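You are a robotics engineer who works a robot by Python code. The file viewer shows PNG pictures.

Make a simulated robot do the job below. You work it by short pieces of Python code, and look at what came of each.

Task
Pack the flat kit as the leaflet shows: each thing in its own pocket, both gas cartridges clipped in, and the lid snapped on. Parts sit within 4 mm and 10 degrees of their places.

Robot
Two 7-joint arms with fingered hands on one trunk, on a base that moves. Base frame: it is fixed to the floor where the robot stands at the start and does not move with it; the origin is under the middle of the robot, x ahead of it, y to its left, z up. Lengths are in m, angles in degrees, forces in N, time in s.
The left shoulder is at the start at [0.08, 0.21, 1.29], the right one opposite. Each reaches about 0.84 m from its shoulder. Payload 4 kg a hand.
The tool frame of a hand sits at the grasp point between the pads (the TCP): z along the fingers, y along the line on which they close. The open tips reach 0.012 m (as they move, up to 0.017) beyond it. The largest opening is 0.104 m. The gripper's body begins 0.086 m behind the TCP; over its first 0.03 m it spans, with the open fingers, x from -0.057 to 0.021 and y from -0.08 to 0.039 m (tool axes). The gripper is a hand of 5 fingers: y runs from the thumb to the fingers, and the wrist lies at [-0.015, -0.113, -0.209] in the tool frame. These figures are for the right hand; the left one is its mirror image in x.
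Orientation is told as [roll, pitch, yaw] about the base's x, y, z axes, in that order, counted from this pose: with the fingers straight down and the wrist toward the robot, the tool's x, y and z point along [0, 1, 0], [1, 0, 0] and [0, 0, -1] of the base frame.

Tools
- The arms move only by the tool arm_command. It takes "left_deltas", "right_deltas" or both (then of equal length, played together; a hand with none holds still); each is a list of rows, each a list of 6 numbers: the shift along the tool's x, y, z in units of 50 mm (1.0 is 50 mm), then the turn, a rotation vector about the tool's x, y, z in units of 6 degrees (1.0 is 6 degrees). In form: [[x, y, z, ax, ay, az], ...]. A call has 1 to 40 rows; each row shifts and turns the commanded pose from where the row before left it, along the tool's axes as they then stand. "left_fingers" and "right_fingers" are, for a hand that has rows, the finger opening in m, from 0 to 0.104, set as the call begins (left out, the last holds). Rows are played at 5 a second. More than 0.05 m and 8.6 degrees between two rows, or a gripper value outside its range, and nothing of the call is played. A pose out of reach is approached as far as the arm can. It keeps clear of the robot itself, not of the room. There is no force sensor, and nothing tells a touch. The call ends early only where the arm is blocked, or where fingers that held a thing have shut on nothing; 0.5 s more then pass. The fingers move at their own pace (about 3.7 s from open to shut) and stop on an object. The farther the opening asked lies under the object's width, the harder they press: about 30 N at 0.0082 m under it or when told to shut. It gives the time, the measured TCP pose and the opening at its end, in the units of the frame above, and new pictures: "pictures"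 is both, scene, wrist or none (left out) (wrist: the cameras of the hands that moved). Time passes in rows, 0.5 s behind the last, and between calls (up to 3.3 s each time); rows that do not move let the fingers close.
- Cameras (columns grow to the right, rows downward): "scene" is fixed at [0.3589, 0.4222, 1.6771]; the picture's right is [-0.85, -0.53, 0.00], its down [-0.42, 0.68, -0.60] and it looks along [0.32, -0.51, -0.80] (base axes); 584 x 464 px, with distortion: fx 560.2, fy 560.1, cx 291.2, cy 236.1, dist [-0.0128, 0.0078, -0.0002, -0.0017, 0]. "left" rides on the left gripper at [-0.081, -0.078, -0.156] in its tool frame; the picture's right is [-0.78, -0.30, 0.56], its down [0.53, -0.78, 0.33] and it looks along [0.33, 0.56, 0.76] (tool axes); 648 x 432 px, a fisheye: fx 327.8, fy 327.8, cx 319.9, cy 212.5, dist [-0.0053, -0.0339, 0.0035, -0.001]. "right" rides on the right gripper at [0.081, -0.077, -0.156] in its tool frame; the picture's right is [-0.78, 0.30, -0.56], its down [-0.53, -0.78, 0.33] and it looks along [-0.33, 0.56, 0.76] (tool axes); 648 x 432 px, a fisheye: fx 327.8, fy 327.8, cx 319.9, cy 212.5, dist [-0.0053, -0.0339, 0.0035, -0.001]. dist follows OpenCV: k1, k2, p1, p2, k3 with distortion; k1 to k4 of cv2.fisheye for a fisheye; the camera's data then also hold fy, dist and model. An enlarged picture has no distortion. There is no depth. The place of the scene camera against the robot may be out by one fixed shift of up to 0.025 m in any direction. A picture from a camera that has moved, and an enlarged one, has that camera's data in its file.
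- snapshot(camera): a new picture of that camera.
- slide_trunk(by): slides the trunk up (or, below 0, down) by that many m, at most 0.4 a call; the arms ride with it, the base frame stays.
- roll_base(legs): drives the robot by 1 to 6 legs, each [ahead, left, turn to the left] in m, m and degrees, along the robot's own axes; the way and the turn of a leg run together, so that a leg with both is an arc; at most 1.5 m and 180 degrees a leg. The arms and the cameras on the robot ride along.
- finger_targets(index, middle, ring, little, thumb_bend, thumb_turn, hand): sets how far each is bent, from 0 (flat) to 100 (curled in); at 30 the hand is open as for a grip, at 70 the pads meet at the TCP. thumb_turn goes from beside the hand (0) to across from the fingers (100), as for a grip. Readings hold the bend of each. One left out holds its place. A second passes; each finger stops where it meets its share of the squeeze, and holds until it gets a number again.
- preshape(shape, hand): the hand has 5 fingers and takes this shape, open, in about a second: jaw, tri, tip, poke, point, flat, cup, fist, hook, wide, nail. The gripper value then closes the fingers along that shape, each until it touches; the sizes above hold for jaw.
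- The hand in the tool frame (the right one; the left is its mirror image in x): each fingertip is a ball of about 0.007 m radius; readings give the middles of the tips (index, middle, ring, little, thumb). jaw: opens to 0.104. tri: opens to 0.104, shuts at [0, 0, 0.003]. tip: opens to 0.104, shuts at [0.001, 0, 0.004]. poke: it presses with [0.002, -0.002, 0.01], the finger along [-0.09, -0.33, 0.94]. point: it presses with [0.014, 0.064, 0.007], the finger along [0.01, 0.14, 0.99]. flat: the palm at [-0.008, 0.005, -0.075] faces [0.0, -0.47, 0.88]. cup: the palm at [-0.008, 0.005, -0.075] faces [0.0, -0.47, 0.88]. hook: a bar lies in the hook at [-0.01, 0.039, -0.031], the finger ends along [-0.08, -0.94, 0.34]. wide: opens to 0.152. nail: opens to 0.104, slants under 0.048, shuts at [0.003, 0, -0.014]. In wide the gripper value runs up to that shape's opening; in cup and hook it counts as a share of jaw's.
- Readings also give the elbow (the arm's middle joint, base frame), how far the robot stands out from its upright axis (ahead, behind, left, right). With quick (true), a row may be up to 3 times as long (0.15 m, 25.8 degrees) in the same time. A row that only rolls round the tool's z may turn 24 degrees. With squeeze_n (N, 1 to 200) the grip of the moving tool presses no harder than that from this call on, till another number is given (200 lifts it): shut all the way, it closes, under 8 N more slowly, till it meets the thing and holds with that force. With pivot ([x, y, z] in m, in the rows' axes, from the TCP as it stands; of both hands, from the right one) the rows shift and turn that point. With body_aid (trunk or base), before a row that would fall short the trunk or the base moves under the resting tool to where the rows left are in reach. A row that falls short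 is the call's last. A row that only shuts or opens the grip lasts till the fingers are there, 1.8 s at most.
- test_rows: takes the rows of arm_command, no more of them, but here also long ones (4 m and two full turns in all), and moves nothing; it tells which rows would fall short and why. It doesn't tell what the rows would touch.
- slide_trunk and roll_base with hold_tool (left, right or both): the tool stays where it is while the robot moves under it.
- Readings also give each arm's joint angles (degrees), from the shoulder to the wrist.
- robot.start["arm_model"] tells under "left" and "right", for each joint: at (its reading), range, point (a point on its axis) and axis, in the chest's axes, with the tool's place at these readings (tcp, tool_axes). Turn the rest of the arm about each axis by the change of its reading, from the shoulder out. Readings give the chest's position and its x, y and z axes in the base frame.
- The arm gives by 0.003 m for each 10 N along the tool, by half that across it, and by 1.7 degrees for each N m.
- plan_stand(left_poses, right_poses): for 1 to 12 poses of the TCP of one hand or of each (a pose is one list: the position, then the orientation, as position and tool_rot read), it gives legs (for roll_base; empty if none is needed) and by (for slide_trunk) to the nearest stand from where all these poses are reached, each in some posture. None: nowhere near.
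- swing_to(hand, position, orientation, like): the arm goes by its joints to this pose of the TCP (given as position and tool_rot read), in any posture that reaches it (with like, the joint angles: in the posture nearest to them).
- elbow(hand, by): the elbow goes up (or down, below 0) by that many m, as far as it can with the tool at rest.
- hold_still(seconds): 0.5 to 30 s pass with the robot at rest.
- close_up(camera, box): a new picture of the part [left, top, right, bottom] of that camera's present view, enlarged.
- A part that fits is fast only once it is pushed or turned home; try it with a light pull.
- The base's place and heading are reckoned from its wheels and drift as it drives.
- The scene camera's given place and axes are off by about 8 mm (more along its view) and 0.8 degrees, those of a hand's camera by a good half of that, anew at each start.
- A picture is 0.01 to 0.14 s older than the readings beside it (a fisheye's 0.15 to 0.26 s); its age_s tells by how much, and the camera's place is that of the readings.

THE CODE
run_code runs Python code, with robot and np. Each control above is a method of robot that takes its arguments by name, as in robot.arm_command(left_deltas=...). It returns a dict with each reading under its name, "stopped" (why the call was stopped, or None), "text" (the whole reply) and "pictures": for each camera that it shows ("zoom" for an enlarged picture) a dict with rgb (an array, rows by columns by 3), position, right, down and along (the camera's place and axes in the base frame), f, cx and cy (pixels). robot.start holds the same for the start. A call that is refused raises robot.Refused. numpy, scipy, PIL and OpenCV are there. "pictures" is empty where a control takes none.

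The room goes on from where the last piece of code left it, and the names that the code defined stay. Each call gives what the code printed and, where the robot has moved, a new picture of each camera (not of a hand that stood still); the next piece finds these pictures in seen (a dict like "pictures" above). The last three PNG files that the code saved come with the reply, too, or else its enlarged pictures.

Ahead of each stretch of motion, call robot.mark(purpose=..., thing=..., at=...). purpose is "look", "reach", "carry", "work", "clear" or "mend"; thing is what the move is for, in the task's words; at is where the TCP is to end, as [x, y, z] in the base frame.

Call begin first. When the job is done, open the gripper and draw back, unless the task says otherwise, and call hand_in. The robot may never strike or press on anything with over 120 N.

Request:
begin()

```text
The code runs in /workdir/runs/start0.
time_s: 0.0
left_position: [0.5051, 0.1361, 1.0521]
left_tool_rot: [0.0, 0.1, 0.0]
left_width: 0.1041
left_shape: jaw
left_bend: [30.0, 30.0, 30.0, 30.0, 30.0, 97.0]
left_fingertips: [[-0.0064, 0.0581, 0.0024], [0.0109, 0.0589, 0.0037], [0.0281, 0.0602, -0.0001], [0.0422, 0.0572, -0.0191], [0.0001, -0.0593, 0.0023]]
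left_joint angles: [-5.9, 30.5, -6.2, 108.9, -4.3, -103.0, 9.9]
left_elbow: [0.2162, 0.1984, 1.0191]
right_position: [0.3554, -0.2387, 1.0463]
right_tool_rot: [0.0, 0.0, -0.1]
right_width: 0.1037
right_shape: jaw
right_bend: [30.0, 30.0, 30.0, 30.0, 30.0, 97.0]
right_fingertips: [[0.0061, 0.0583, 0.0022], [-0.0112, 0.0586, 0.0035], [-0.0275, 0.0585, -0.0002], [-0.0429, 0.0565, -0.0192], [0.0003, -0.0591, 0.0022]]
right_joint angles: [3.1, 8.3, 12.5, 139.8, 8.4, -111.7, -10.3]
right_elbow: [0.1031, -0.2081, 0.9924]
trunk travel left (down, up): [-0.665, 0.175]
robot x, y, heading: [-0.0032, -0.0025, -0.0]
stands out: [0.581, 0.27, 0.281, 0.301]
chest position: [0.0042, -0.0017, 1.2898]
chest axes: [[1.0, 0.0, -0.002], [0.0, 1.0, 0.0002], [0.002, -0.0002, 1.0]]
at 0 s; pictures: scene, right, left
```

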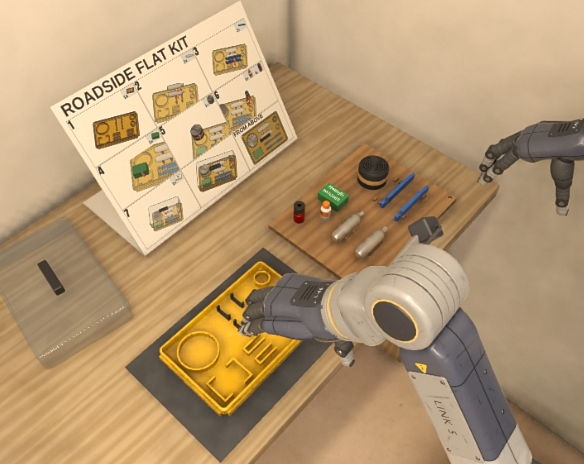

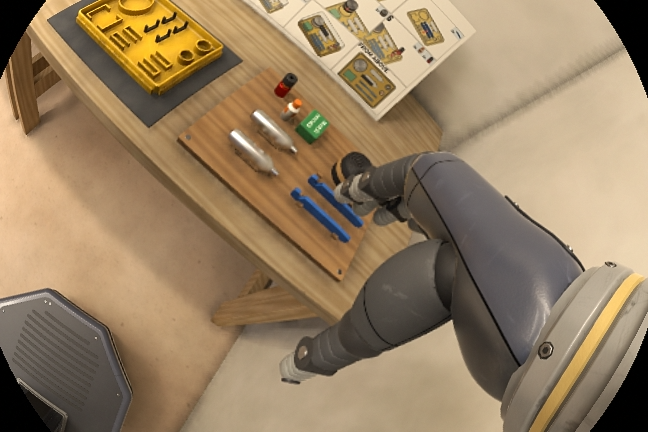

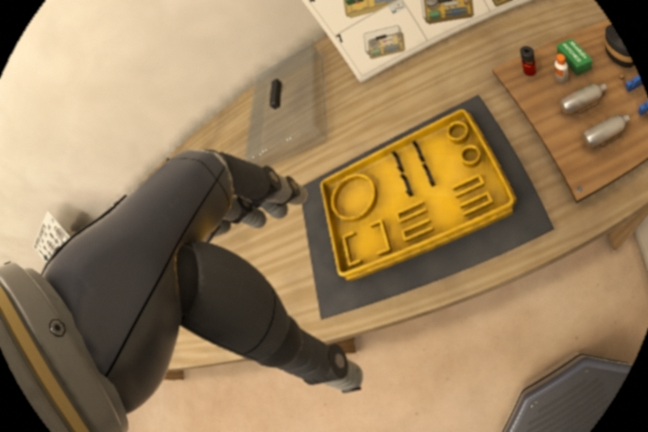

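```python
from PIL import Image
import cv2
print(robot.start.keys())
print({k:(v if k!='rgb' else v.shape) for k,v in robot.start['pictures']['scene'].items()})
def cu(cam,box,name):
    r=robot.close_up(camera=cam,box=box)
    p=r['pictures']['zoom']
    Image.fromarray(p['rgb']).save(name+'.png')
    return p
p=cu('scene',[50,0,310,260],'a')
print({k:(v if k!='rgb' else v.shape) for k,v in p.items()})
p=cu('scene',[60,70,180,180],'b')
p=cu('scene',[160,10,280,120],'c')
```

```text
dict_keys(['stopped', 'text', 'time_s', 'left_position', 'left_tool_rot', 'left_width', 'left_shape', 'left_bend', 'left_fingertips', 'left_joint angles', 'left_elbow', 'right_position', 'right_tool_rot', 'right_width', 'right_shape', 'right_bend', 'right_fingertips', 'right_joint angles', 'right_elbow', 'trunk travel left (down, up)', 'robot x, y, heading', 'stands out', 'chest position', 'chest axes', 'pictures', 'arm_model'])
{'position': array([0.3589, 0.4222, 1.6771]), 'right': array([-0.8511, -0.525 ,  0.    ]), 'down': array([-0.4197,  0.6803, -0.6009]), 'along': array([ 0.3155, -0.5114, -0.7993]), 'f': 560.2, 'cx': 291.2, 'cy': 236.1, 'fy': 560.1, 'dist': array([-0.0128,  0.0078, -0.0002, -0.0017,  0.    ]), 'model': 'radial', 'age_s': 0.085, 'rgb': (464, 584, 3)}
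{'position': array([0.3589, 0.4222, 1.6771]), 'right': array([-0.8511, -0.525 ,  0.    ]), 'down': array([-0.4197,  0.6803, -0.6009]), 'along': array([ 0.3155, -0.5114, -0.7993]), 'f': 993.6, 'cx': 489.0, 'cy': 419.5, 'age_s': 0.085, 'rgb': (462, 584, 3)}
at 0 s; pictures: a.png, b.png, c.png
```

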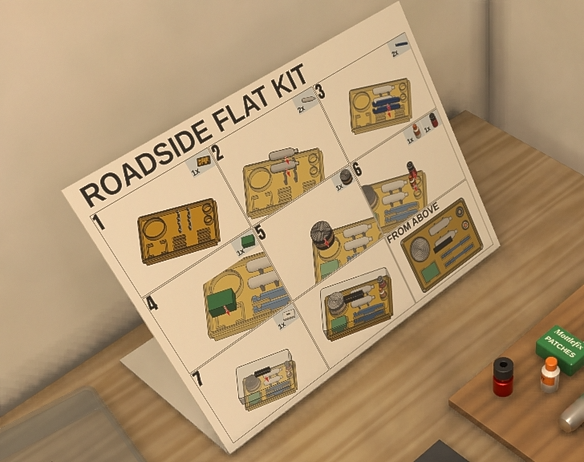

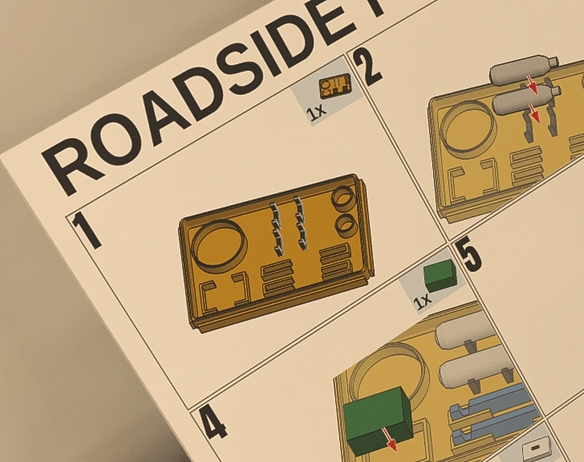

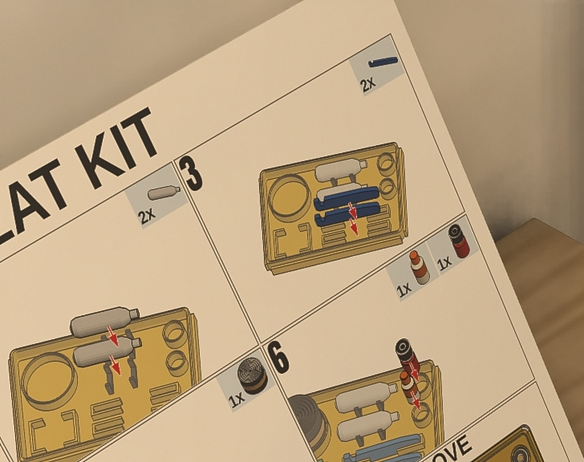

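```python
p=cu('scene',[228,100,298,170],'a')
p=cu('scene',[200,60,280,140],'b')
p=cu('scene',[135,140,245,240],'c')
```

```text
at 0 s; pictures: a.png, b.png, c.png
```

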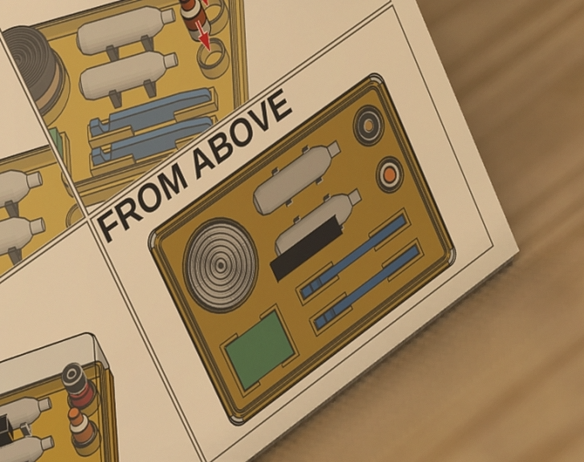

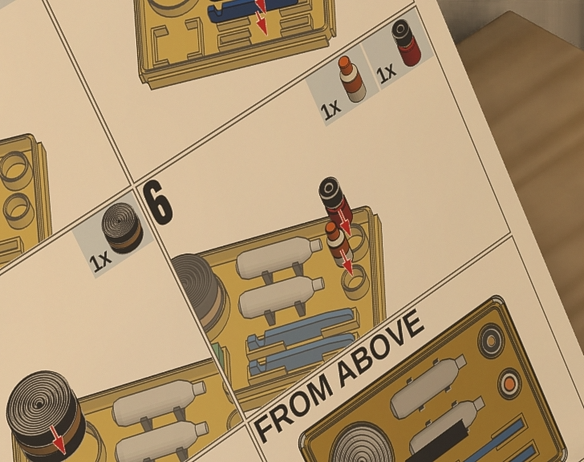

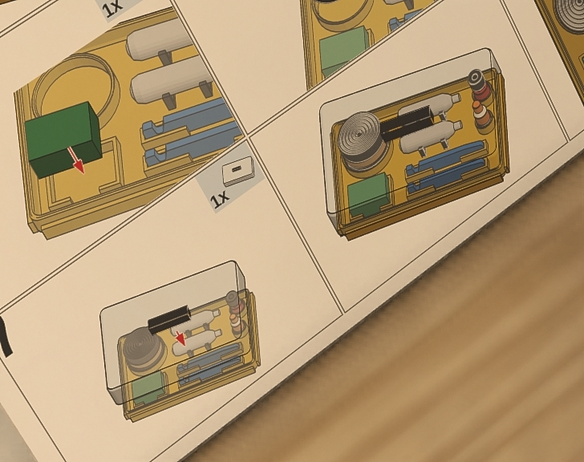

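```python
p=cu('scene',[270,140,450,280],'a')
p=cu('scene',[140,250,330,430],'b')
p=cu('scene',[0,210,150,380],'c')
```

```text
at 0 s; pictures: a.png, b.png, c.png
```

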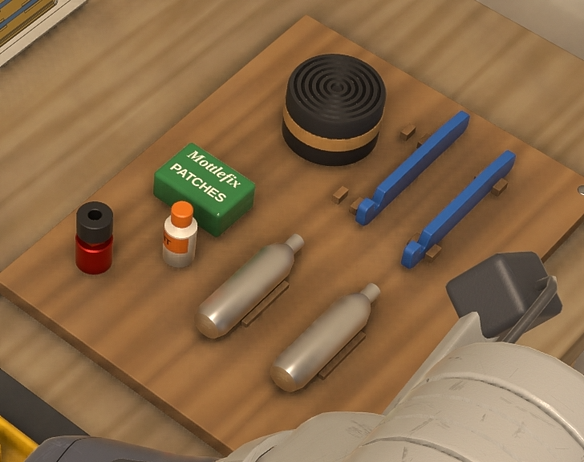

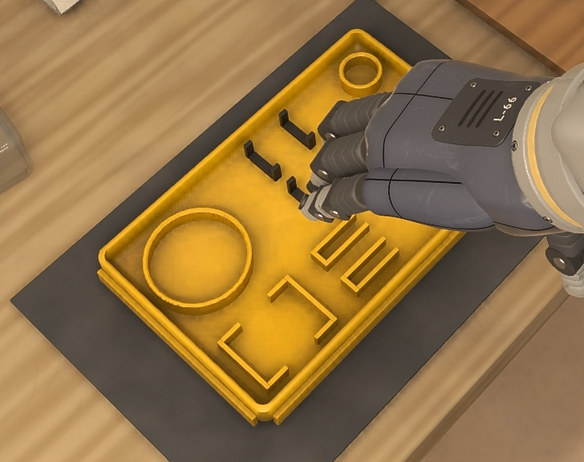

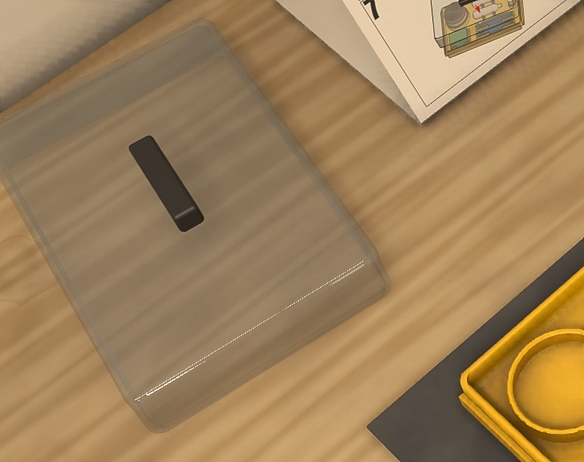

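```python
Z={}
Z['L_tray']=cu('left',[305,95,535,295],'a')
Z['R_board']=cu('right',[170,55,390,285],'b')
Z['R_tray']=cu('right',[60,0,240,130],'c')
for k,p in Z.items(): print(k,{k:(v if k!='rgb' else v.shape) for k,v in p.items()})
print(robot.start['arm_model'])
```

```text
L_tray {'position': array([0.427 , 0.0529, 1.2073]), 'right': array([-0.2969, -0.7762, -0.5563]), 'down': array([-0.7766,  0.5352, -0.3324]), 'along': array([ 0.5558,  0.3333, -0.7616]), 'f': 737.4, 'cx': 35.1, 'cy': 377.6, 'age_s': 0.226, 'rgb': (648, 648, 3)}
R_board {'position': array([ 0.2779, -0.1554,  1.1998]), 'right': array([ 0.2938, -0.7768,  0.5571]), 'down': array([-0.7777, -0.5331, -0.3331]), 'along': array([ 0.5558, -0.3354, -0.7607]), 'f': 793.9, 'cx': 446.2, 'cy': 454.5, 'age_s': 0.249, 'rgb': (648, 648, 3)}
R_tray {'position': array([ 0.2779, -0.1554,  1.1998]), 'right': array([ 0.2938, -0.7768,  0.5571]), 'down': array([-0.7777, -0.5331, -0.3331]), 'along': array([ 0.5558, -0.3354, -0.7607]), 'f': 549.8, 'cx': 787.8, 'cy': 718.2, 'age_s': 0.249, 'rgb': (648, 648, 3)}
{'left': {'at': [-5.89, 30.55, -6.15, 108.94, -4.31, -102.96, 9.86], 'range': [[-107.0, 107.0], [-66.0, 124.0], [-147.0, 147.0], [2.0, 147.0], [-164.0, 164.0], [-115.0, 115.0], [-172.0, 172.0]], 'point': [[0.0773, 0.2103, 0.0702], [0.0774, 0.2103, 0.0002], [0.1231, 0.2056, -0.0772], [0.2128, 0.1985, -0.268], [0.2582, 0.1847, -0.1822], [0.3867, 0.1507, -0.0274], [0.429, 0.1507, -0.0832]], 'axis': [[-0.002, 0.0002, 1.0], [-0.1026, -0.9947, 0.0], [-0.5073, 0.0523, 0.8602], [-0.1936, -0.9795, -0.0546], [-0.6297, 0.1668, -0.7587], [-0.1366, -0.9852, -0.1032], [-0.604, 0.0003, 0.7969]], 'slides': [False, False, False, False, False, False, False], 'tcp': [0.5007, 0.1356, -0.2363], 'tool_axes': [[0.0001, 1.0, -0.0002], [1.0, -0.0001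, 0.0028], [0.0028, -0.0002, -1.0]]}, 'right': {'at': [3.08, 8.27, 12.53, 139.77, 8.36, -111.73, -10.33], 'range': [[-107.0, 107.0], [-66.0, 124.0], [-147.0, 147.0], [2.0, 147.0], [-164.0, 164.0], [-115.0, 115.0], [-172.0, 172.0]], 'point': [[0.0773, -0.2097, 0.0703], [0.0774, -0.2097, 0.0003], [0.0906, -0.2104, -0.0887], [0.1021, -0.2067, -0.2993], [0.134, -0.2186, -0.2074], [0.2369, -0.2527, -0.0346], [0.2792, -0.2528, -0.0903]], 'axis': [[0.002, -0.0002, -1.0], [-0.0537, -0.9986, 0.0001], [0.1457, -0.0079, -0.9893], [-0.2667, -0.9633, -0.0316], [0.5041, -0.1673, 0.8473], [-0.1445, -0.9836, -0.1083], [0.6043, -0.0011, -0.7968]], 'slides': [False, False, False, False, False, False, False], 'tcp': [0.351, -0.238, -0.2434], 'tool_axes': [[0.0016, 1.0, -0.0001], [1.0, -0.0016, 0.0031], [0.0031, -0.0001, -1.0]]}}
at 0 s; pictures: a.png, b.png, c.png
```

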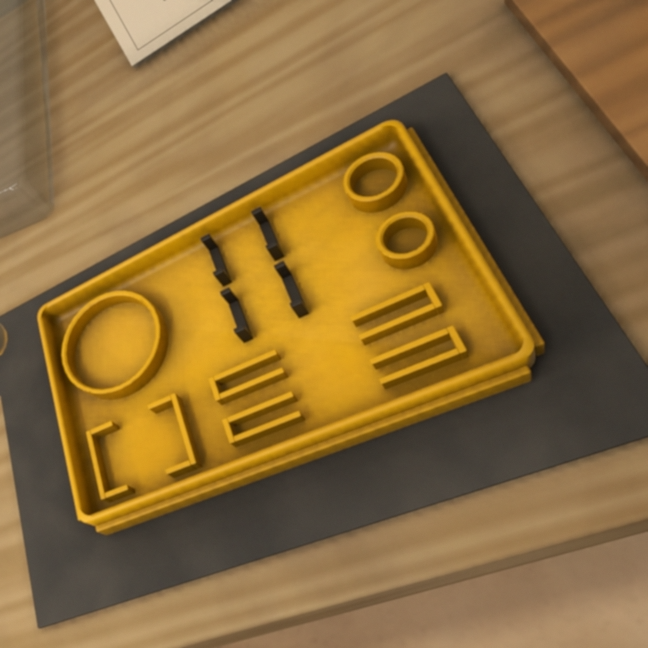

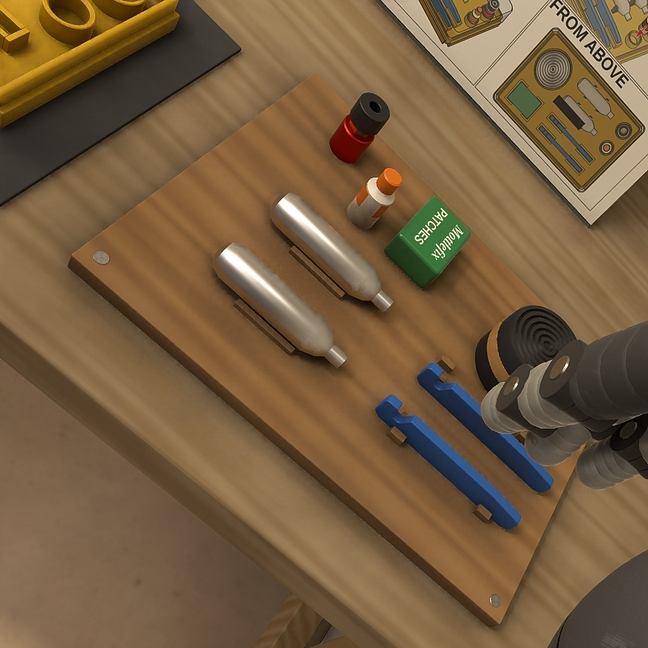

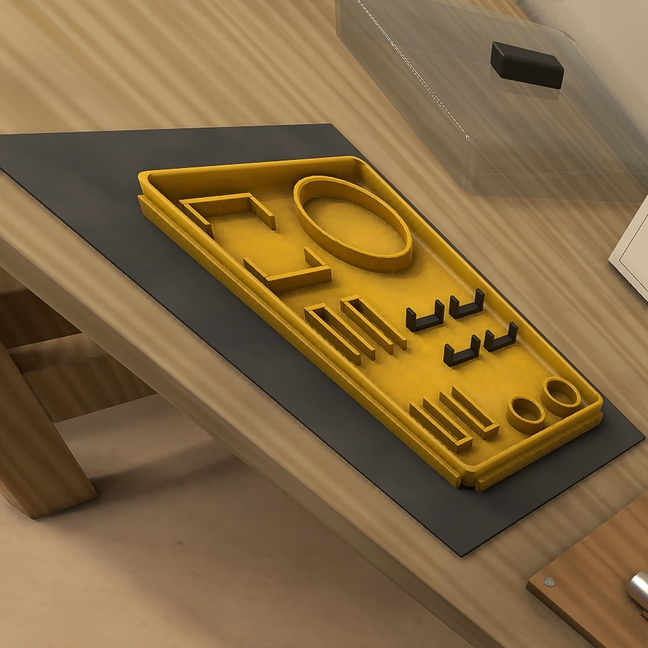

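```python
import os,pickle
from scipy.spatial.transform import Rotation as Rot
np.set_printoptions(precision=4,suppress=True,linewidth=160)
def ray(p,u,v):
    d=p['right']*(u-p['cx'])/p['f']+p['down']*(v-p['cy'])/p['f']+p['along']
    return np.array(p['position']),d/np.linalg.norm(d)
def proj(p,X):
    d=np.array(X)-p['position']
    return np.array([p['cx']+p['f']*(d@p['right'])/(d@p['along']),p['cy']+p['f']*(d@p['down'])/(d@p['along'])]).T
def tri(obs):
    A=np.zeros((3,3));b=np.zeros(3);rs=[]
    for p,u,v in obs:
        o,d=ray(p,u,v);M=np.eye(3)-np.outer(d,d);A+=M;b+=M@o;rs.append((o,M))
    X=np.linalg.solve(A,b)
    return X,np.array([np.linalg.norm(M@(X-o)) for o,M in rs])
def onz(p,u,v,z):
    o,d=ray(p,u,v);return o+d*(z-o[2])/d[2]
Z['S_board']=cu('scene',[270,140,450,280],'a')
Z['S_tray']=cu('scene',[140,250,330,430],'b')
Z['L_board']=cu('left',[485,20,648,210],'c')
print('mat far-right',tri([(Z['L_tray'],447,73),(Z['R_board'],241,49),(Z['R_tray'],645,437)]))
print('mat near-left',tri([(Z['L_tray'],39,627),(robot.start['pictures']['scene'],221,461)]))
print('mat far-left',tri([(Z['S_tray'],10,300),(Z['R_tray'],331,124)]))
print('inflator top',tri([(Z['S_board'],94,214),(Z['R_board'],375,106)]))
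print('glue top',tri([(Z['S_board'],182,209),(Z['R_board'],392,177)]))
```

```text
mat far-right (array([ 0.7256, -0.0833,  0.8218]), array([0.0052, 0.0028, 0.0024]))
mat near-left (array([0.5629, 0.2804, 0.8165]), array([0.0057, 0.0057]))
mat far-left (array([0.7917, 0.241 , 0.8136]), array([0.0012, 0.0012]))
inflator top (array([ 0.7064, -0.169 ,  0.8694]), array([0.0034, 0.0034]))
glue top (array([ 0.6647, -0.1994,  0.8693]), array([0.0036, 0.0036]))
at 0 s; pictures: a.png, b.png, c.png
```

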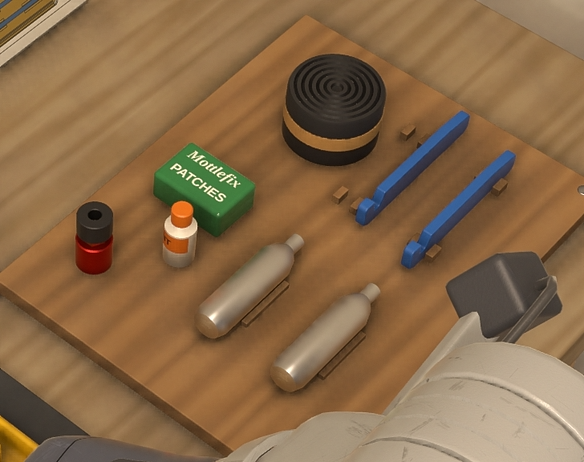

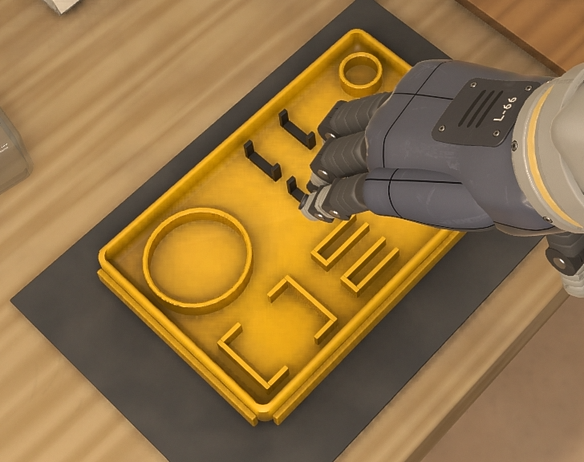

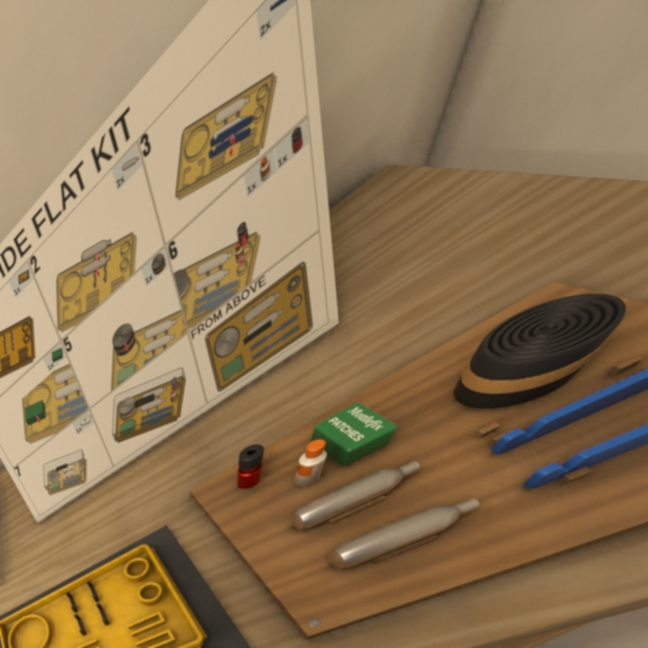

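```python
Z['S_t1']=cu('scene',[190,325,290,415],'a')
Z['R_t1']=cu('right',[75,0,165,65],'b')
Z['R_t2']=cu('right',[125,5,230,100],'c')
```

```text
at 0 s; pictures: a.png, b.png, c.png
```

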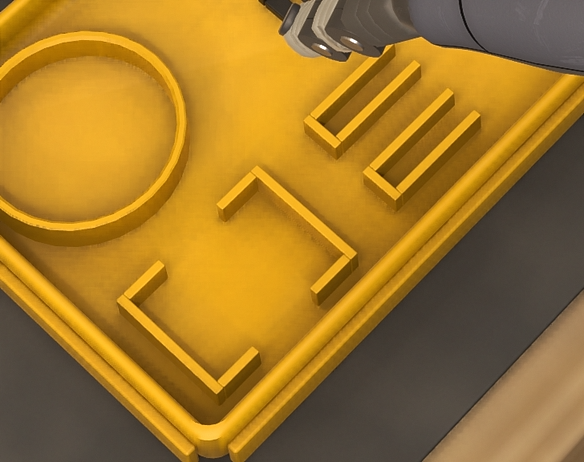

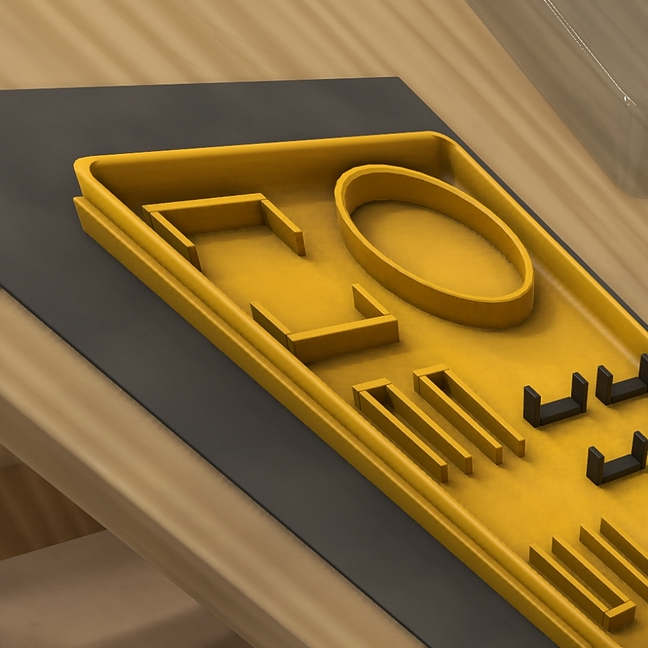

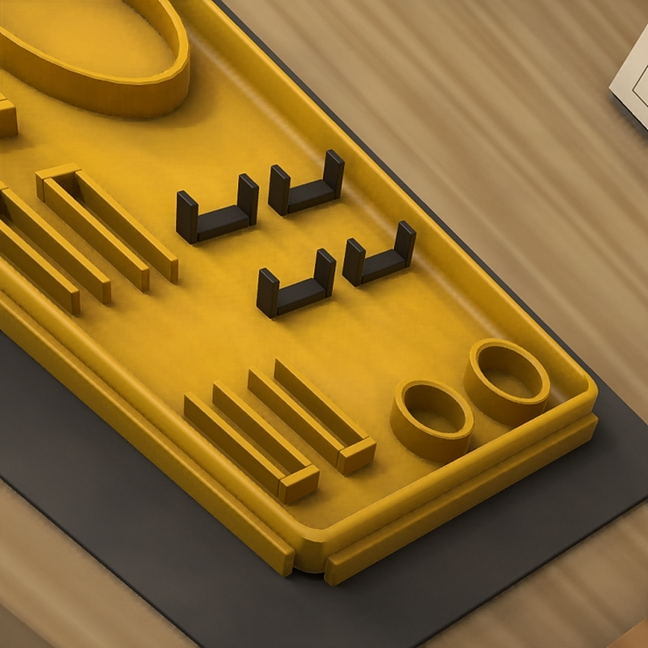

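```python
Z['L_t1']=cu('left',[320,165,440,285],'a')
Z['L_t2']=cu('left',[385,100,520,235],'b')
Z['S_t2']=cu('scene',[205,245,295,325],'c')
```

```text
at 0 s; pictures: a.png, b.png, c.png
```

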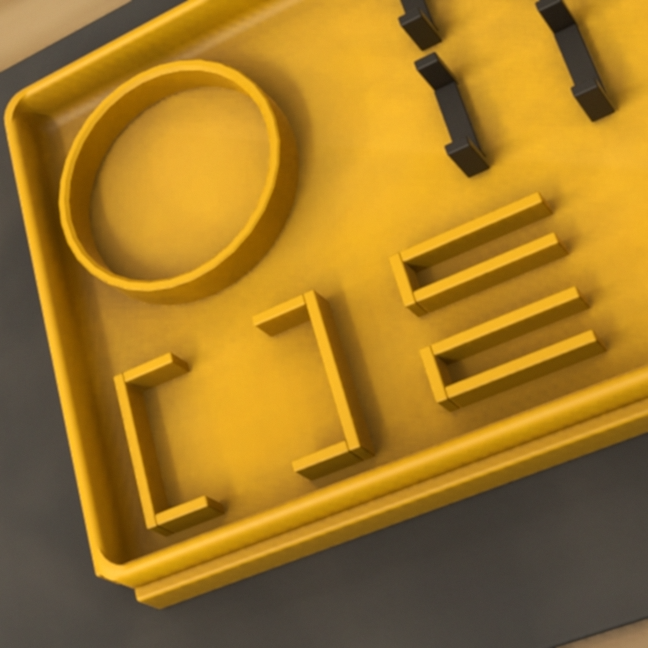

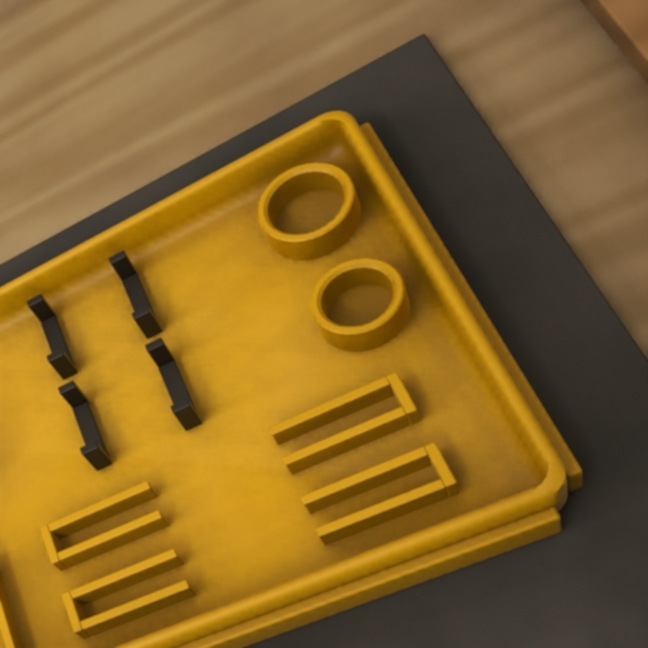

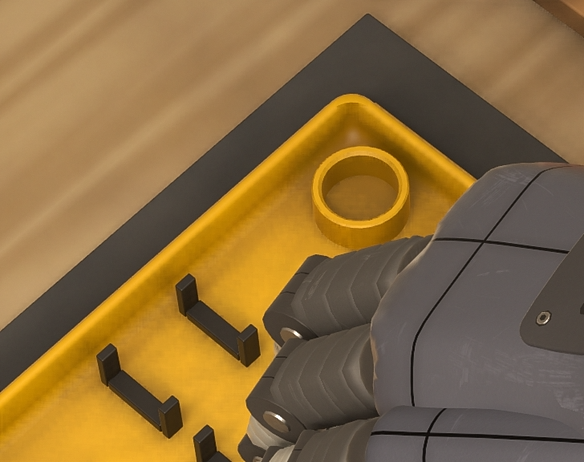

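```python
Z['R_c']=cu('right',[220,100,305,185],'a')
Z['R_l']=cu('right',[283,165,368,250],'b')
Z['S_l']=cu('scene',[365,165,440,228],'c')
```

```text
at 0 s; pictures: a.png, b.png, c.png
```

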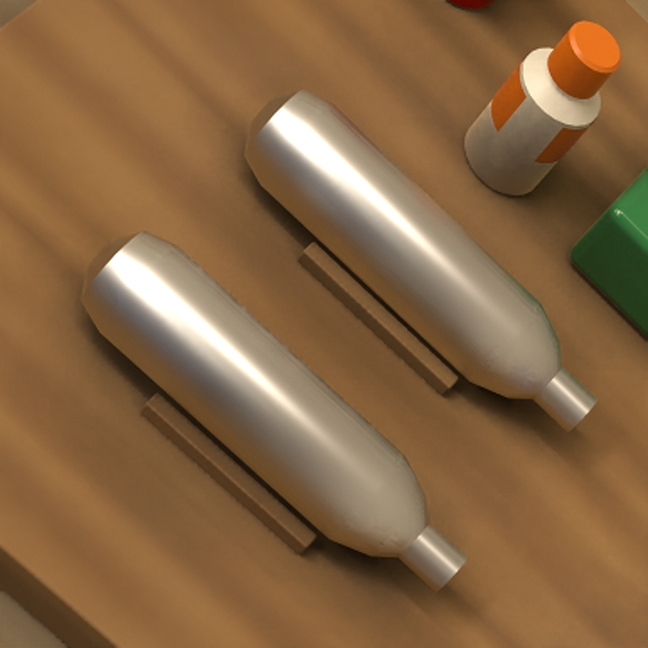

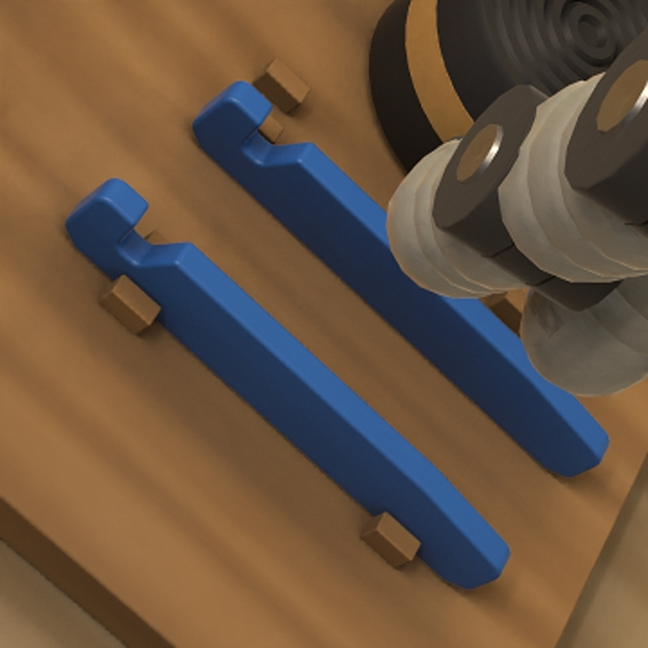

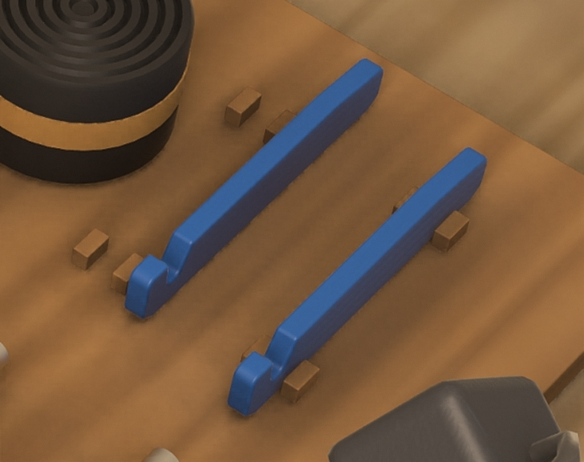

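```python
from scipy.optimize import least_squares
for k in Z: Z[k]['cam']={'S':'scene','L':'left','R':'right'}[k[0]]; Z[k]['stop']=0
OBS={}
def ob(n,*a):
    for i in range(0,len(a),3): OBS.setdefault(n,{})[a[i]]=(a[i+1],a[i+2])
ob('pFL','S_t1',117,300,'R_t1',263,193,'L_t1',114,377)
ob('pNL','S_t1',219,395,'R_t1',143,206,'L_t1',147,529)
ob('pNR','S_t1',358,255,'R_t1',289,341,'L_t1',360,449)
ob('pFR','S_t1',257,165,'R_t1',398,320,'L_t1',315,290)
ob('l1FL','S_t1',304,121,'R_t1',446,365,'L_t1',389,257)
ob('l1NL','S_t1',335,148,'R_t1',413,372,'L_t1',406,307)
ob('l2FL','S_t1',364,172,'R_t1',386,378,'L_t1',420,350)
ob('l2NL','S_t1',396,200,'R_t1',353,386,'L_t1',437,404)
ob('l1FR','R_t2',376,443,'L_t2',396,373)
ob('l1NR','R_t2',346,458,'L_t2',416,410)
ob('l2FR','R_t2',320,471,'L_t2',434,443)
ob('l2NR','R_t2',286,487,'L_t2',456,483)
ob('ring1','S_t2',361,187,'R_t2',510,372,'L_t2',307,203)
ob('ring2','R_t2',434,409,'L_t2',358,297)
ob('c1LF','S_t2',107,351,'R_t2',335,157,'L_t2',36,300)
ob('c1LN','S_t2',169,403,'R_t2',279,172,'L_t2',57,356)
ob('c1RF','S_t2',186,281,'R_t2',407,229,'L_t2',118,256)
ob('c1RN','S_t2',248,332,'R_t2',353,246,'L_t2',143,311)
ob('c2LF','S_t2',203,433,'R_t2',248,181,'L_t2',68,387)
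ob('c2LN','R_t2',187,197,'L_t2',91,448)
ob('c2RF','R_t2',326,256,'L_t2',155,344)
ob('c2RN','R_t2',268,276,'L_t2',182,405)
ob('matFR','S_t2',367,13,'L_t2',425,34,'R_board',241,49)
ob('matFL','S_tray',10,300,'R_t1',398,77)
ob('infl','S_board',94,214,'R_board',375,106,'L_board',252,451)
ob('glue','S_board',182,209,'R_c',595,46,'L_board',317,445)
ob('screwL','R_board',101,258,'L_board',314,623)
ob('tube','S_l',84,5,'R_l',592,32,'L_board',549,327)
ob('boardFL','L_board',191,492,'R_board',316,73)
LEVEL=[['pFL','pNL','pNR','pFR'],['l1FL','l1NL','l2FL','l2NL','l1FR','l1NR','l2FR','l2NR'],['c1LF','c1LN','c1RF','c1RN','c2LF','c2LN','c2RF','c2RN'],['matFR','matFL','matNL','matNR'],['screwL','boardFL','screwR']]
CAL={c:np.zeros(6) for c in ['scene','left','right']}
STOPC={}
def cor(p,cal=None,sc=None):
    c=(CAL if cal is None else cal)[p['cam']]
    R=np.stack([p['right'],p['down'],p['along']],1)
    U,_,Vt=np.linalg.svd(R);R=U@Vt
    R2=R@Rot.from_rotvec(c[3:]).as_matrix(); pos=p['position']+R@c[:3]
    s=(STOPC if sc is None else sc).get((p['cam'],p['stop']))
    if s is not None:
        pos=pos+s[:3];R2=Rot.from_rotvec(s[3:]).as_matrix()@R2
    q=dict(p);q['position']=pos;q['right'],q['down'],q['along']=R2.T
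    return q
PT={}
def BA(show=True):
    global CAL,STOPC
    names=[n for n in OBS if len({(Z[k]['cam'],Z[k]['stop'] if Z[k]['cam']!='scene' else 0) for k in OBS[n]})>=2]
    pics=sorted({k for n in names for k in OBS[n]})
    stops=sorted({(Z[k]['cam'],Z[k]['stop']) for k in pics if Z[k]['cam']!='scene'})
    X0=np.array([tri([(cor(Z[k]),*uv) for k,uv in OBS[n].items()])[0] for n in names])
    cams=['scene','left','right'];ns=len(stops)
    byp={k:([i for i,n in enumerate(names) if k in OBS[n]],np.array([OBS[n][k] for n in names if k in OBS[n]])) for k in pics}
    def un(x):
        return {c:x[6*i:6*i+6] for i,c in enumerate(cams)},{s:x[18+6*i:24+6*i] for i,s in enumerate(stops)},x[18+6*ns:].reshape(-1,3)
    def f(x):
        cal,sc,X=un(x);r=[]
        for k in pics:
            idx,uv=byp[k];r.append(((proj(cor(Z[k],cal,sc),X[idx])-uv)/1.2).ravel())
        r.append(cal['scene']/np.array([.014]*3+[.009]*3))
        for c in cams[1:]: r.append(cal[c]/np.array([.003]*3+[.005]*3))
        for s in stops: r.append(sc[s]/np.array([.0003]*3+[.001]*3))
        for g in LEVEL:
            idx=[names.index(n) for n in g if n in names]
            if len(idx)>1: r.append((X[idx,2]-X[idx,2].mean())/.0002)
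        return np.concatenate(r)
    x0=np.concatenate([CAL[c] for c in cams]+[np.zeros(6*ns),X0.ravel()])
    s=least_squares(f,x0,x_scale=0.001,loss='soft_l1',f_scale=2)
    CAL,STOPC,X=un(s.x)
    sd=np.sqrt(np.diag(np.linalg.inv(s.jac.T@s.jac)));sdc,_,sdX=un(sd)
    for c in cams: print(c,CAL[c][:3]*1000,np.degrees(CAL[c][3:]),'sd',sdc[c][:3]*1000)
    for i,n in enumerate(names):
        PT[n]=X[i]
        e={k:round(float(np.linalg.norm(proj(cor(Z[k]),X[i])-uv)),1) for k,uv in OBS[n].items()}
        if show is True or (show and n in show) or max(e.values())>3.5: print(n,X[i],(sdX[i]*1000).round(1),e)
BA()
```

```text
scene [ 5.3288  4.3927 11.4483] [ 0.5461  0.175  -0.6839] sd [5.5969 6.2759 9.1126]
left [ 0.5339 -1.4086  3.6125] [ 0.5135  0.2046 -0.1914] sd [2.5793 2.3799 3.0136]
right [ 0.5014  0.8564 -4.427 ] [-0.0119 -0.2984 -0.0383] sd [2.4549 2.7694 2.7785]
pFL [0.6441 0.1901 0.8408] [5.4 4.4 6.3] {'S_t1': 0.3, 'R_t1': 1.5, 'L_t1': 0.8}
pNL [0.6011 0.1974 0.8407] [4.9 4.4 6.3] {'S_t1': 1.1, 'R_t1': 0.8, 'L_t1': 1.0}
pNR [0.5907 0.1394 0.8407] [4.7 3.7 6.3] {'S_t1': 0.6, 'R_t1': 1.6, 'L_t1': 0.7}
pFR [0.6341 0.1316 0.8407] [5.2 3.7 6.3] {'S_t1': 0.7, 'R_t1': 0.6, 'L_t1': 0.8}
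l1FL [0.6313 0.1112 0.8393] [5.2 3.5 6.3] {'S_t1': 1.2, 'R_t1': 2.1, 'L_t1': 1.2}
l1NL [0.6173 0.1137 0.8394] [5.  3.5 6.3] {'S_t1': 0.4, 'R_t1': 0.2, 'L_t1': 0.4}
l2FL [0.6054 0.1156 0.8394] [4.9 3.5 6.3] {'S_t1': 1.0, 'R_t1': 0.5, 'L_t1': 0.6}
l2NL [0.5915 0.1181 0.8394] [4.7 3.5 6.3] {'S_t1': 0.7, 'R_t1': 1.0, 'L_t1': 1.2}
l1FR [ 0.6116 -0.0048  0.8394] [4.9 2.6 6.3] {'R_t2': 0.3, 'L_t2': 0.2}
l1NR [ 0.5978 -0.0025  0.8394] [4.7 2.6 6.3] {'R_t2': 0.3, 'L_t2': 0.2}
l2FR [ 0.586  -0.0006  0.8393] [4.6 2.6 6.3] {'R_t2': 0.6, 'L_t2': 0.6}
l2NR [0.5719 0.0019 0.8394] [4.4 2.6 6.3] {'R_t2': 0.4, 'L_t2': 0.3}
ring1 [ 0.6789 -0.0167  0.8438] [5.8 2.7 6.3] {'S_t2': 0.3, 'R_t2': 0.4, 'L_t2': 0.4}
ring2 [ 0.6385 -0.0099  0.8436] [5.3 2.7 6.3] {'R_t2': 0.2, 'L_t2': 0.2}
c1LF [0.7082 0.0718 0.8467] [6.2 3.2 6.2] {'S_t2': 0.3, 'R_t2': 0.4, 'L_t2': 0.4}
c1LN [0.6825 0.0762 0.8467] [5.9 3.2 6.2] {'S_t2': 1.3, 'R_t2': 1.1, 'L_t2': 1.3}
c1RF [0.7028 0.0401 0.8467] [6.1 3.  6.2] {'S_t2': 0.1, 'R_t2': 1.0, 'L_t2': 0.8}
c1RN [0.6772 0.0445 0.8467] [5.8 3.  6.2] {'S_t2': 0.7, 'R_t2': 2.8, 'L_t2': 2.0}
c2LF [0.6688 0.0786 0.8467] [5.7 3.2 6.2] {'S_t2': 0.9, 'R_t2': 0.6, 'L_t2': 1.0}
c2LN [0.643  0.0828 0.8468] [5.3 3.3 6.2] {'R_t2': 1.3, 'L_t2': 1.0}
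c2RF [0.6634 0.0469 0.8467] [5.6 3.  6.2] {'R_t2': 0.5, 'L_t2': 0.4}
c2RN [0.6376 0.0511 0.8467] [5.2 3.  6.2] {'R_t2': 0.9, 'L_t2': 1.0}
matFR [ 0.721  -0.0819  0.8273] [6.4 2.9 6.6] {'S_t2': 0.4, 'L_t2': 0.1, 'R_board': 0.5}
matFL [0.7744 0.2334 0.8273] [7.3 5.1 6.6] {'S_tray': 0.3, 'R_t1': 0.4}
infl [ 0.6967 -0.1681  0.8792] [6.1 3.3 6. ] {'S_board': 0.4, 'R_board': 0.1, 'L_board': 0.7}
glue [ 0.6562 -0.1983  0.8793] [5.6 3.5 5.9] {'S_board': 0.3, 'R_c': 0.1, 'L_board': 0.2}
screwL [ 0.5213 -0.0991  0.8351] [3.9 2.6 6.5] {'R_board': 0.2, 'L_board': 0.3}
tube [ 0.6262 -0.3351  0.8774] [5.4 5.2 6.1] {'S_l': 0.8, 'R_l': 0.2, 'L_board': 2.0}
boardFL [ 0.7396 -0.1267  0.8351] [7.  3.1 6.5] {'L_board': 1.8, 'R_board': 0.9}
at 0 s; pictures: none, as the robot has not moved
```

```python
STOP=0
def zoom(name,cam,box,save=None):
    r=robot.close_up(camera=cam,box=[int(round(b)) for b in box]);p=r['pictures']['zoom']
    p['cam']=cam;p['stop']=STOP if cam!='scene' else 0;Z[name]=p
    if save: Image.fromarray(p['rgb']).save(save+'.png')
    return p
def ortho(p,c,z,half,yaw=0,res=None,grid=0.01,save=None,n=800):
    # up = far (+x turned by yaw), right = -y
    p=cor(p);res=2*half/n
    a=np.radians(yaw);ex=np.array([np.cos(a),np.sin(a),0]);ey=np.array([-np.sin(a),np.cos(a),0])
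    jj,ii=np.meshgrid(np.arange(n),np.arange(n))
    X=np.array([c[0],c[1],z])+((n/2-ii)*res)[...,None]*ex+((n/2-jj)*res)[...,None]*ey
    uv=proj(p,X.reshape(-1,3)).reshape(n,n,2).astype(np.float32)
    im=cv2.remap(p['rgb'],uv[...,0],uv[...,1],cv2.INTER_CUBIC)
    if grid:
        ov=im.copy()
        for k in range(-int(half/grid),int(half/grid)+1):
            t=int(round(n/2-k*grid/res))
            cv2.line(ov,(t,0),(t,n),(255,255,255),1);cv2.line(ov,(0,t),(n,t),(255,255,255),1)
        im=cv2.addWeighted(im,.72,ov,.28,0)
        for k in range(-int(half/grid),int(half/grid)+1):
            t=int(round(n/2-k*grid/res))
            cv2.putText(im,str(int(round(k*grid*1000))),(t-8,12),0,.35,(0,255,255),1);cv2.putText(im,str(int(round(k*grid*1000))),(2,t+4),0,.35,(0,255,255),1)
    if save: Image.fromarray(im).save(save+'.png')
    return im
d=PT['l1FL']+PT['l2NL']-PT['l1FR']-PT['l2NR'];TY=np.degrees(np.arctan2(-d[0],d[1]));print(TY)
ortho(Z['L_tray'],[.65,.08],.844,.15,TY,save='a')
ortho(Z['R_board'],[.61,-.26],.846,.15,0,save='b')
ortho(Z['S_board'],[.61,-.26],.846,.15,0,save='c');
```

```text
-9.600302422965605
at 0 s; pictures: a.png, b.png, c.png
```

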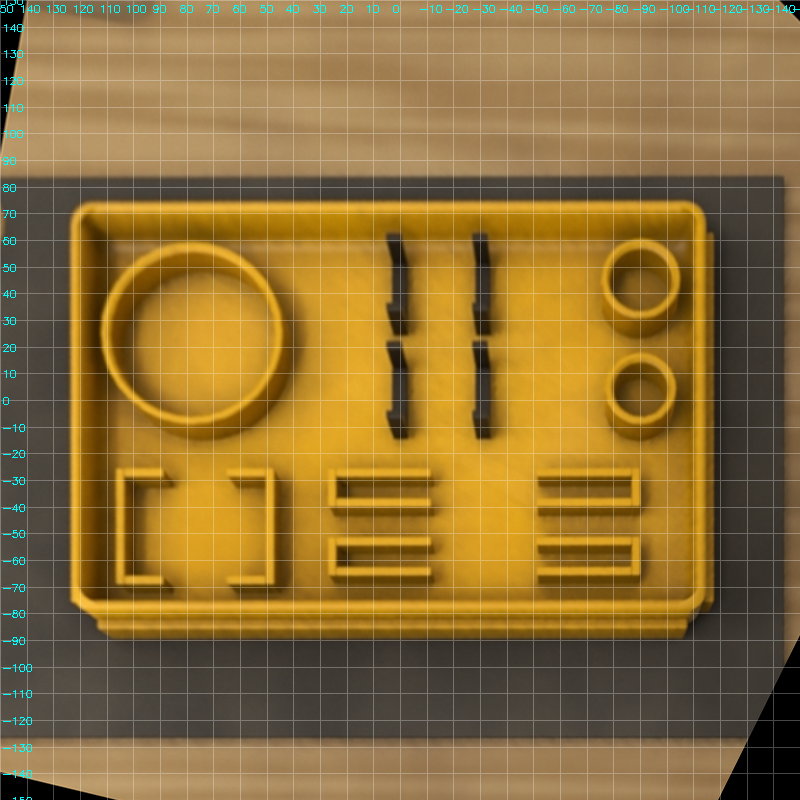

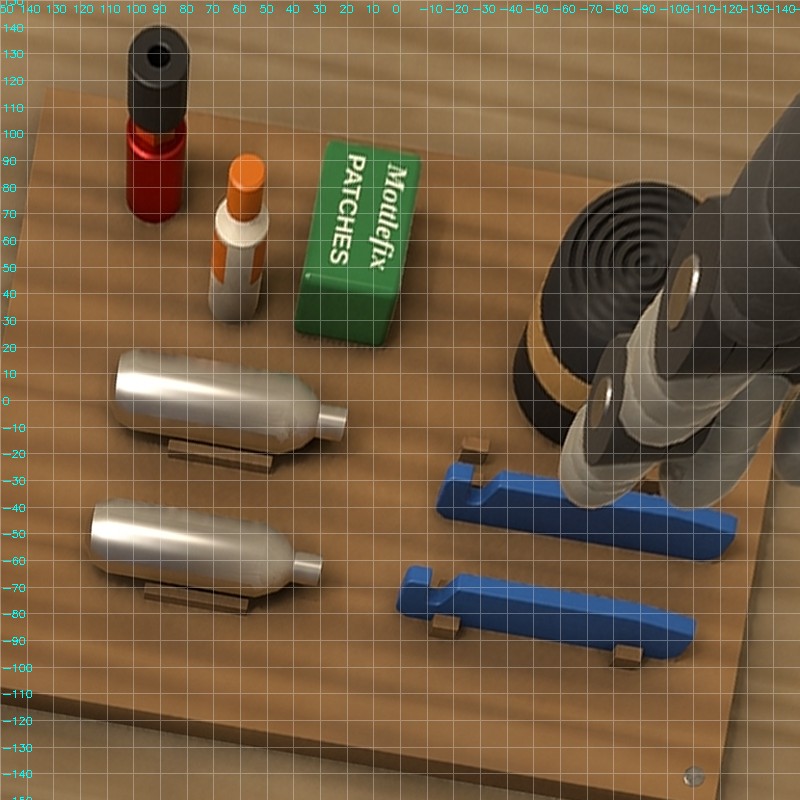

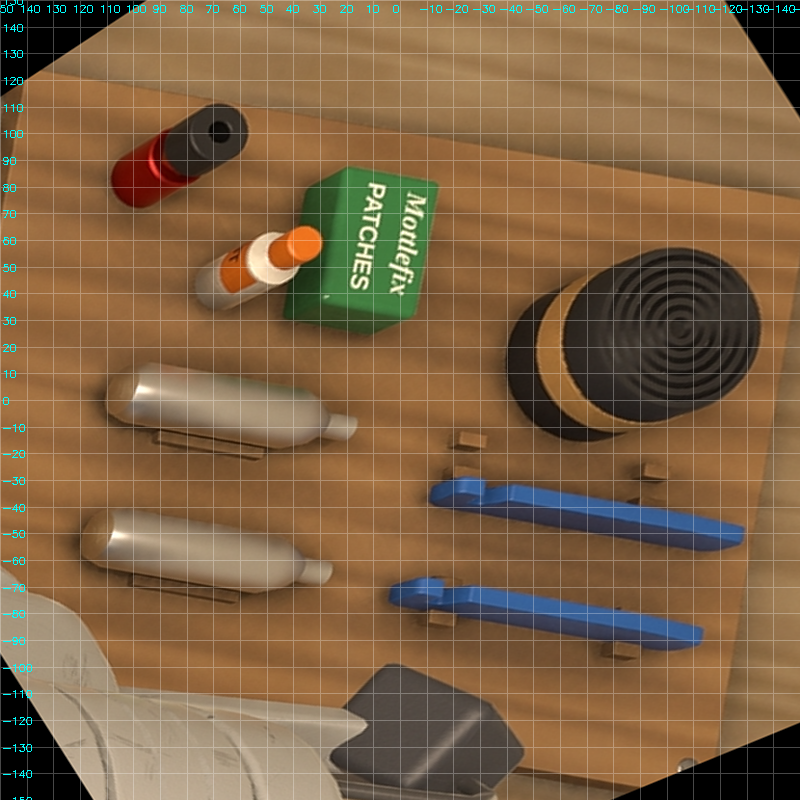

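```python
zoom('S_lid','scene',[0,210,150,380],'a')
zoom('L_lid','left',[235,35,335,170],'b')
zoom('S_h','scene',[20,245,90,310],'c');
```

```text
at 0 s; pictures: a.png, b.png, c.png
```

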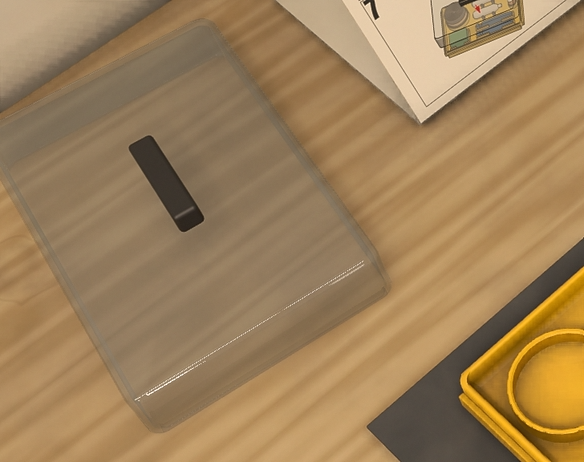

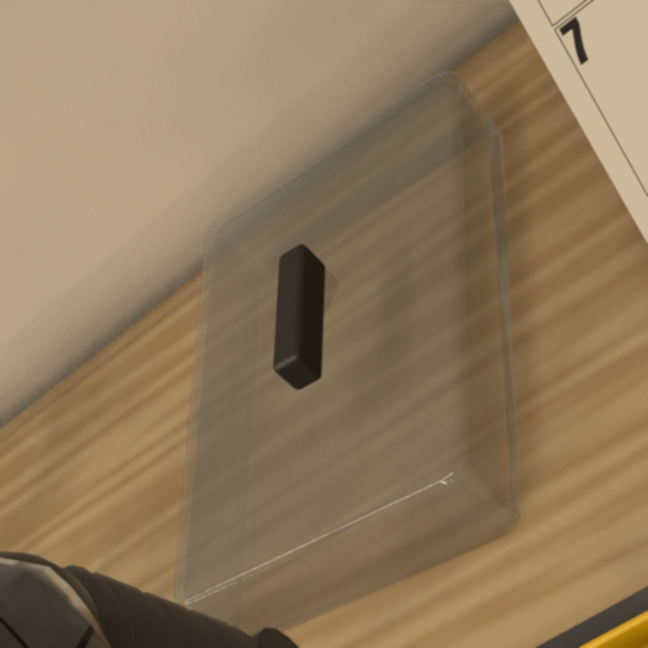

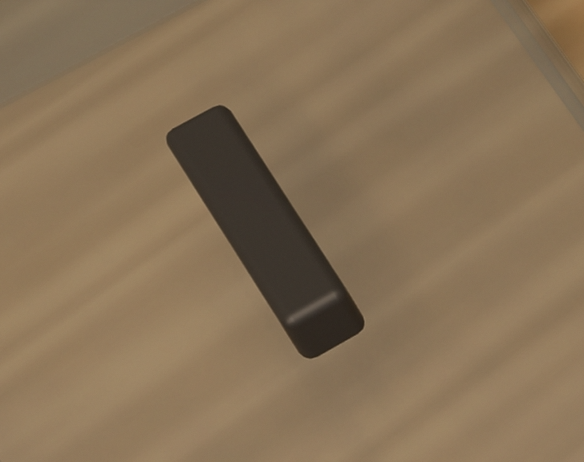

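```python
zoom('S_p','scene',[283,172,358,232],'a')
zoom('R_p','right',[265,65,345,150],'b')
zoom('S_c','scene',[322,202,397,264],'c');
```

```text
at 0 s; pictures: a.png, b.png, c.png
```

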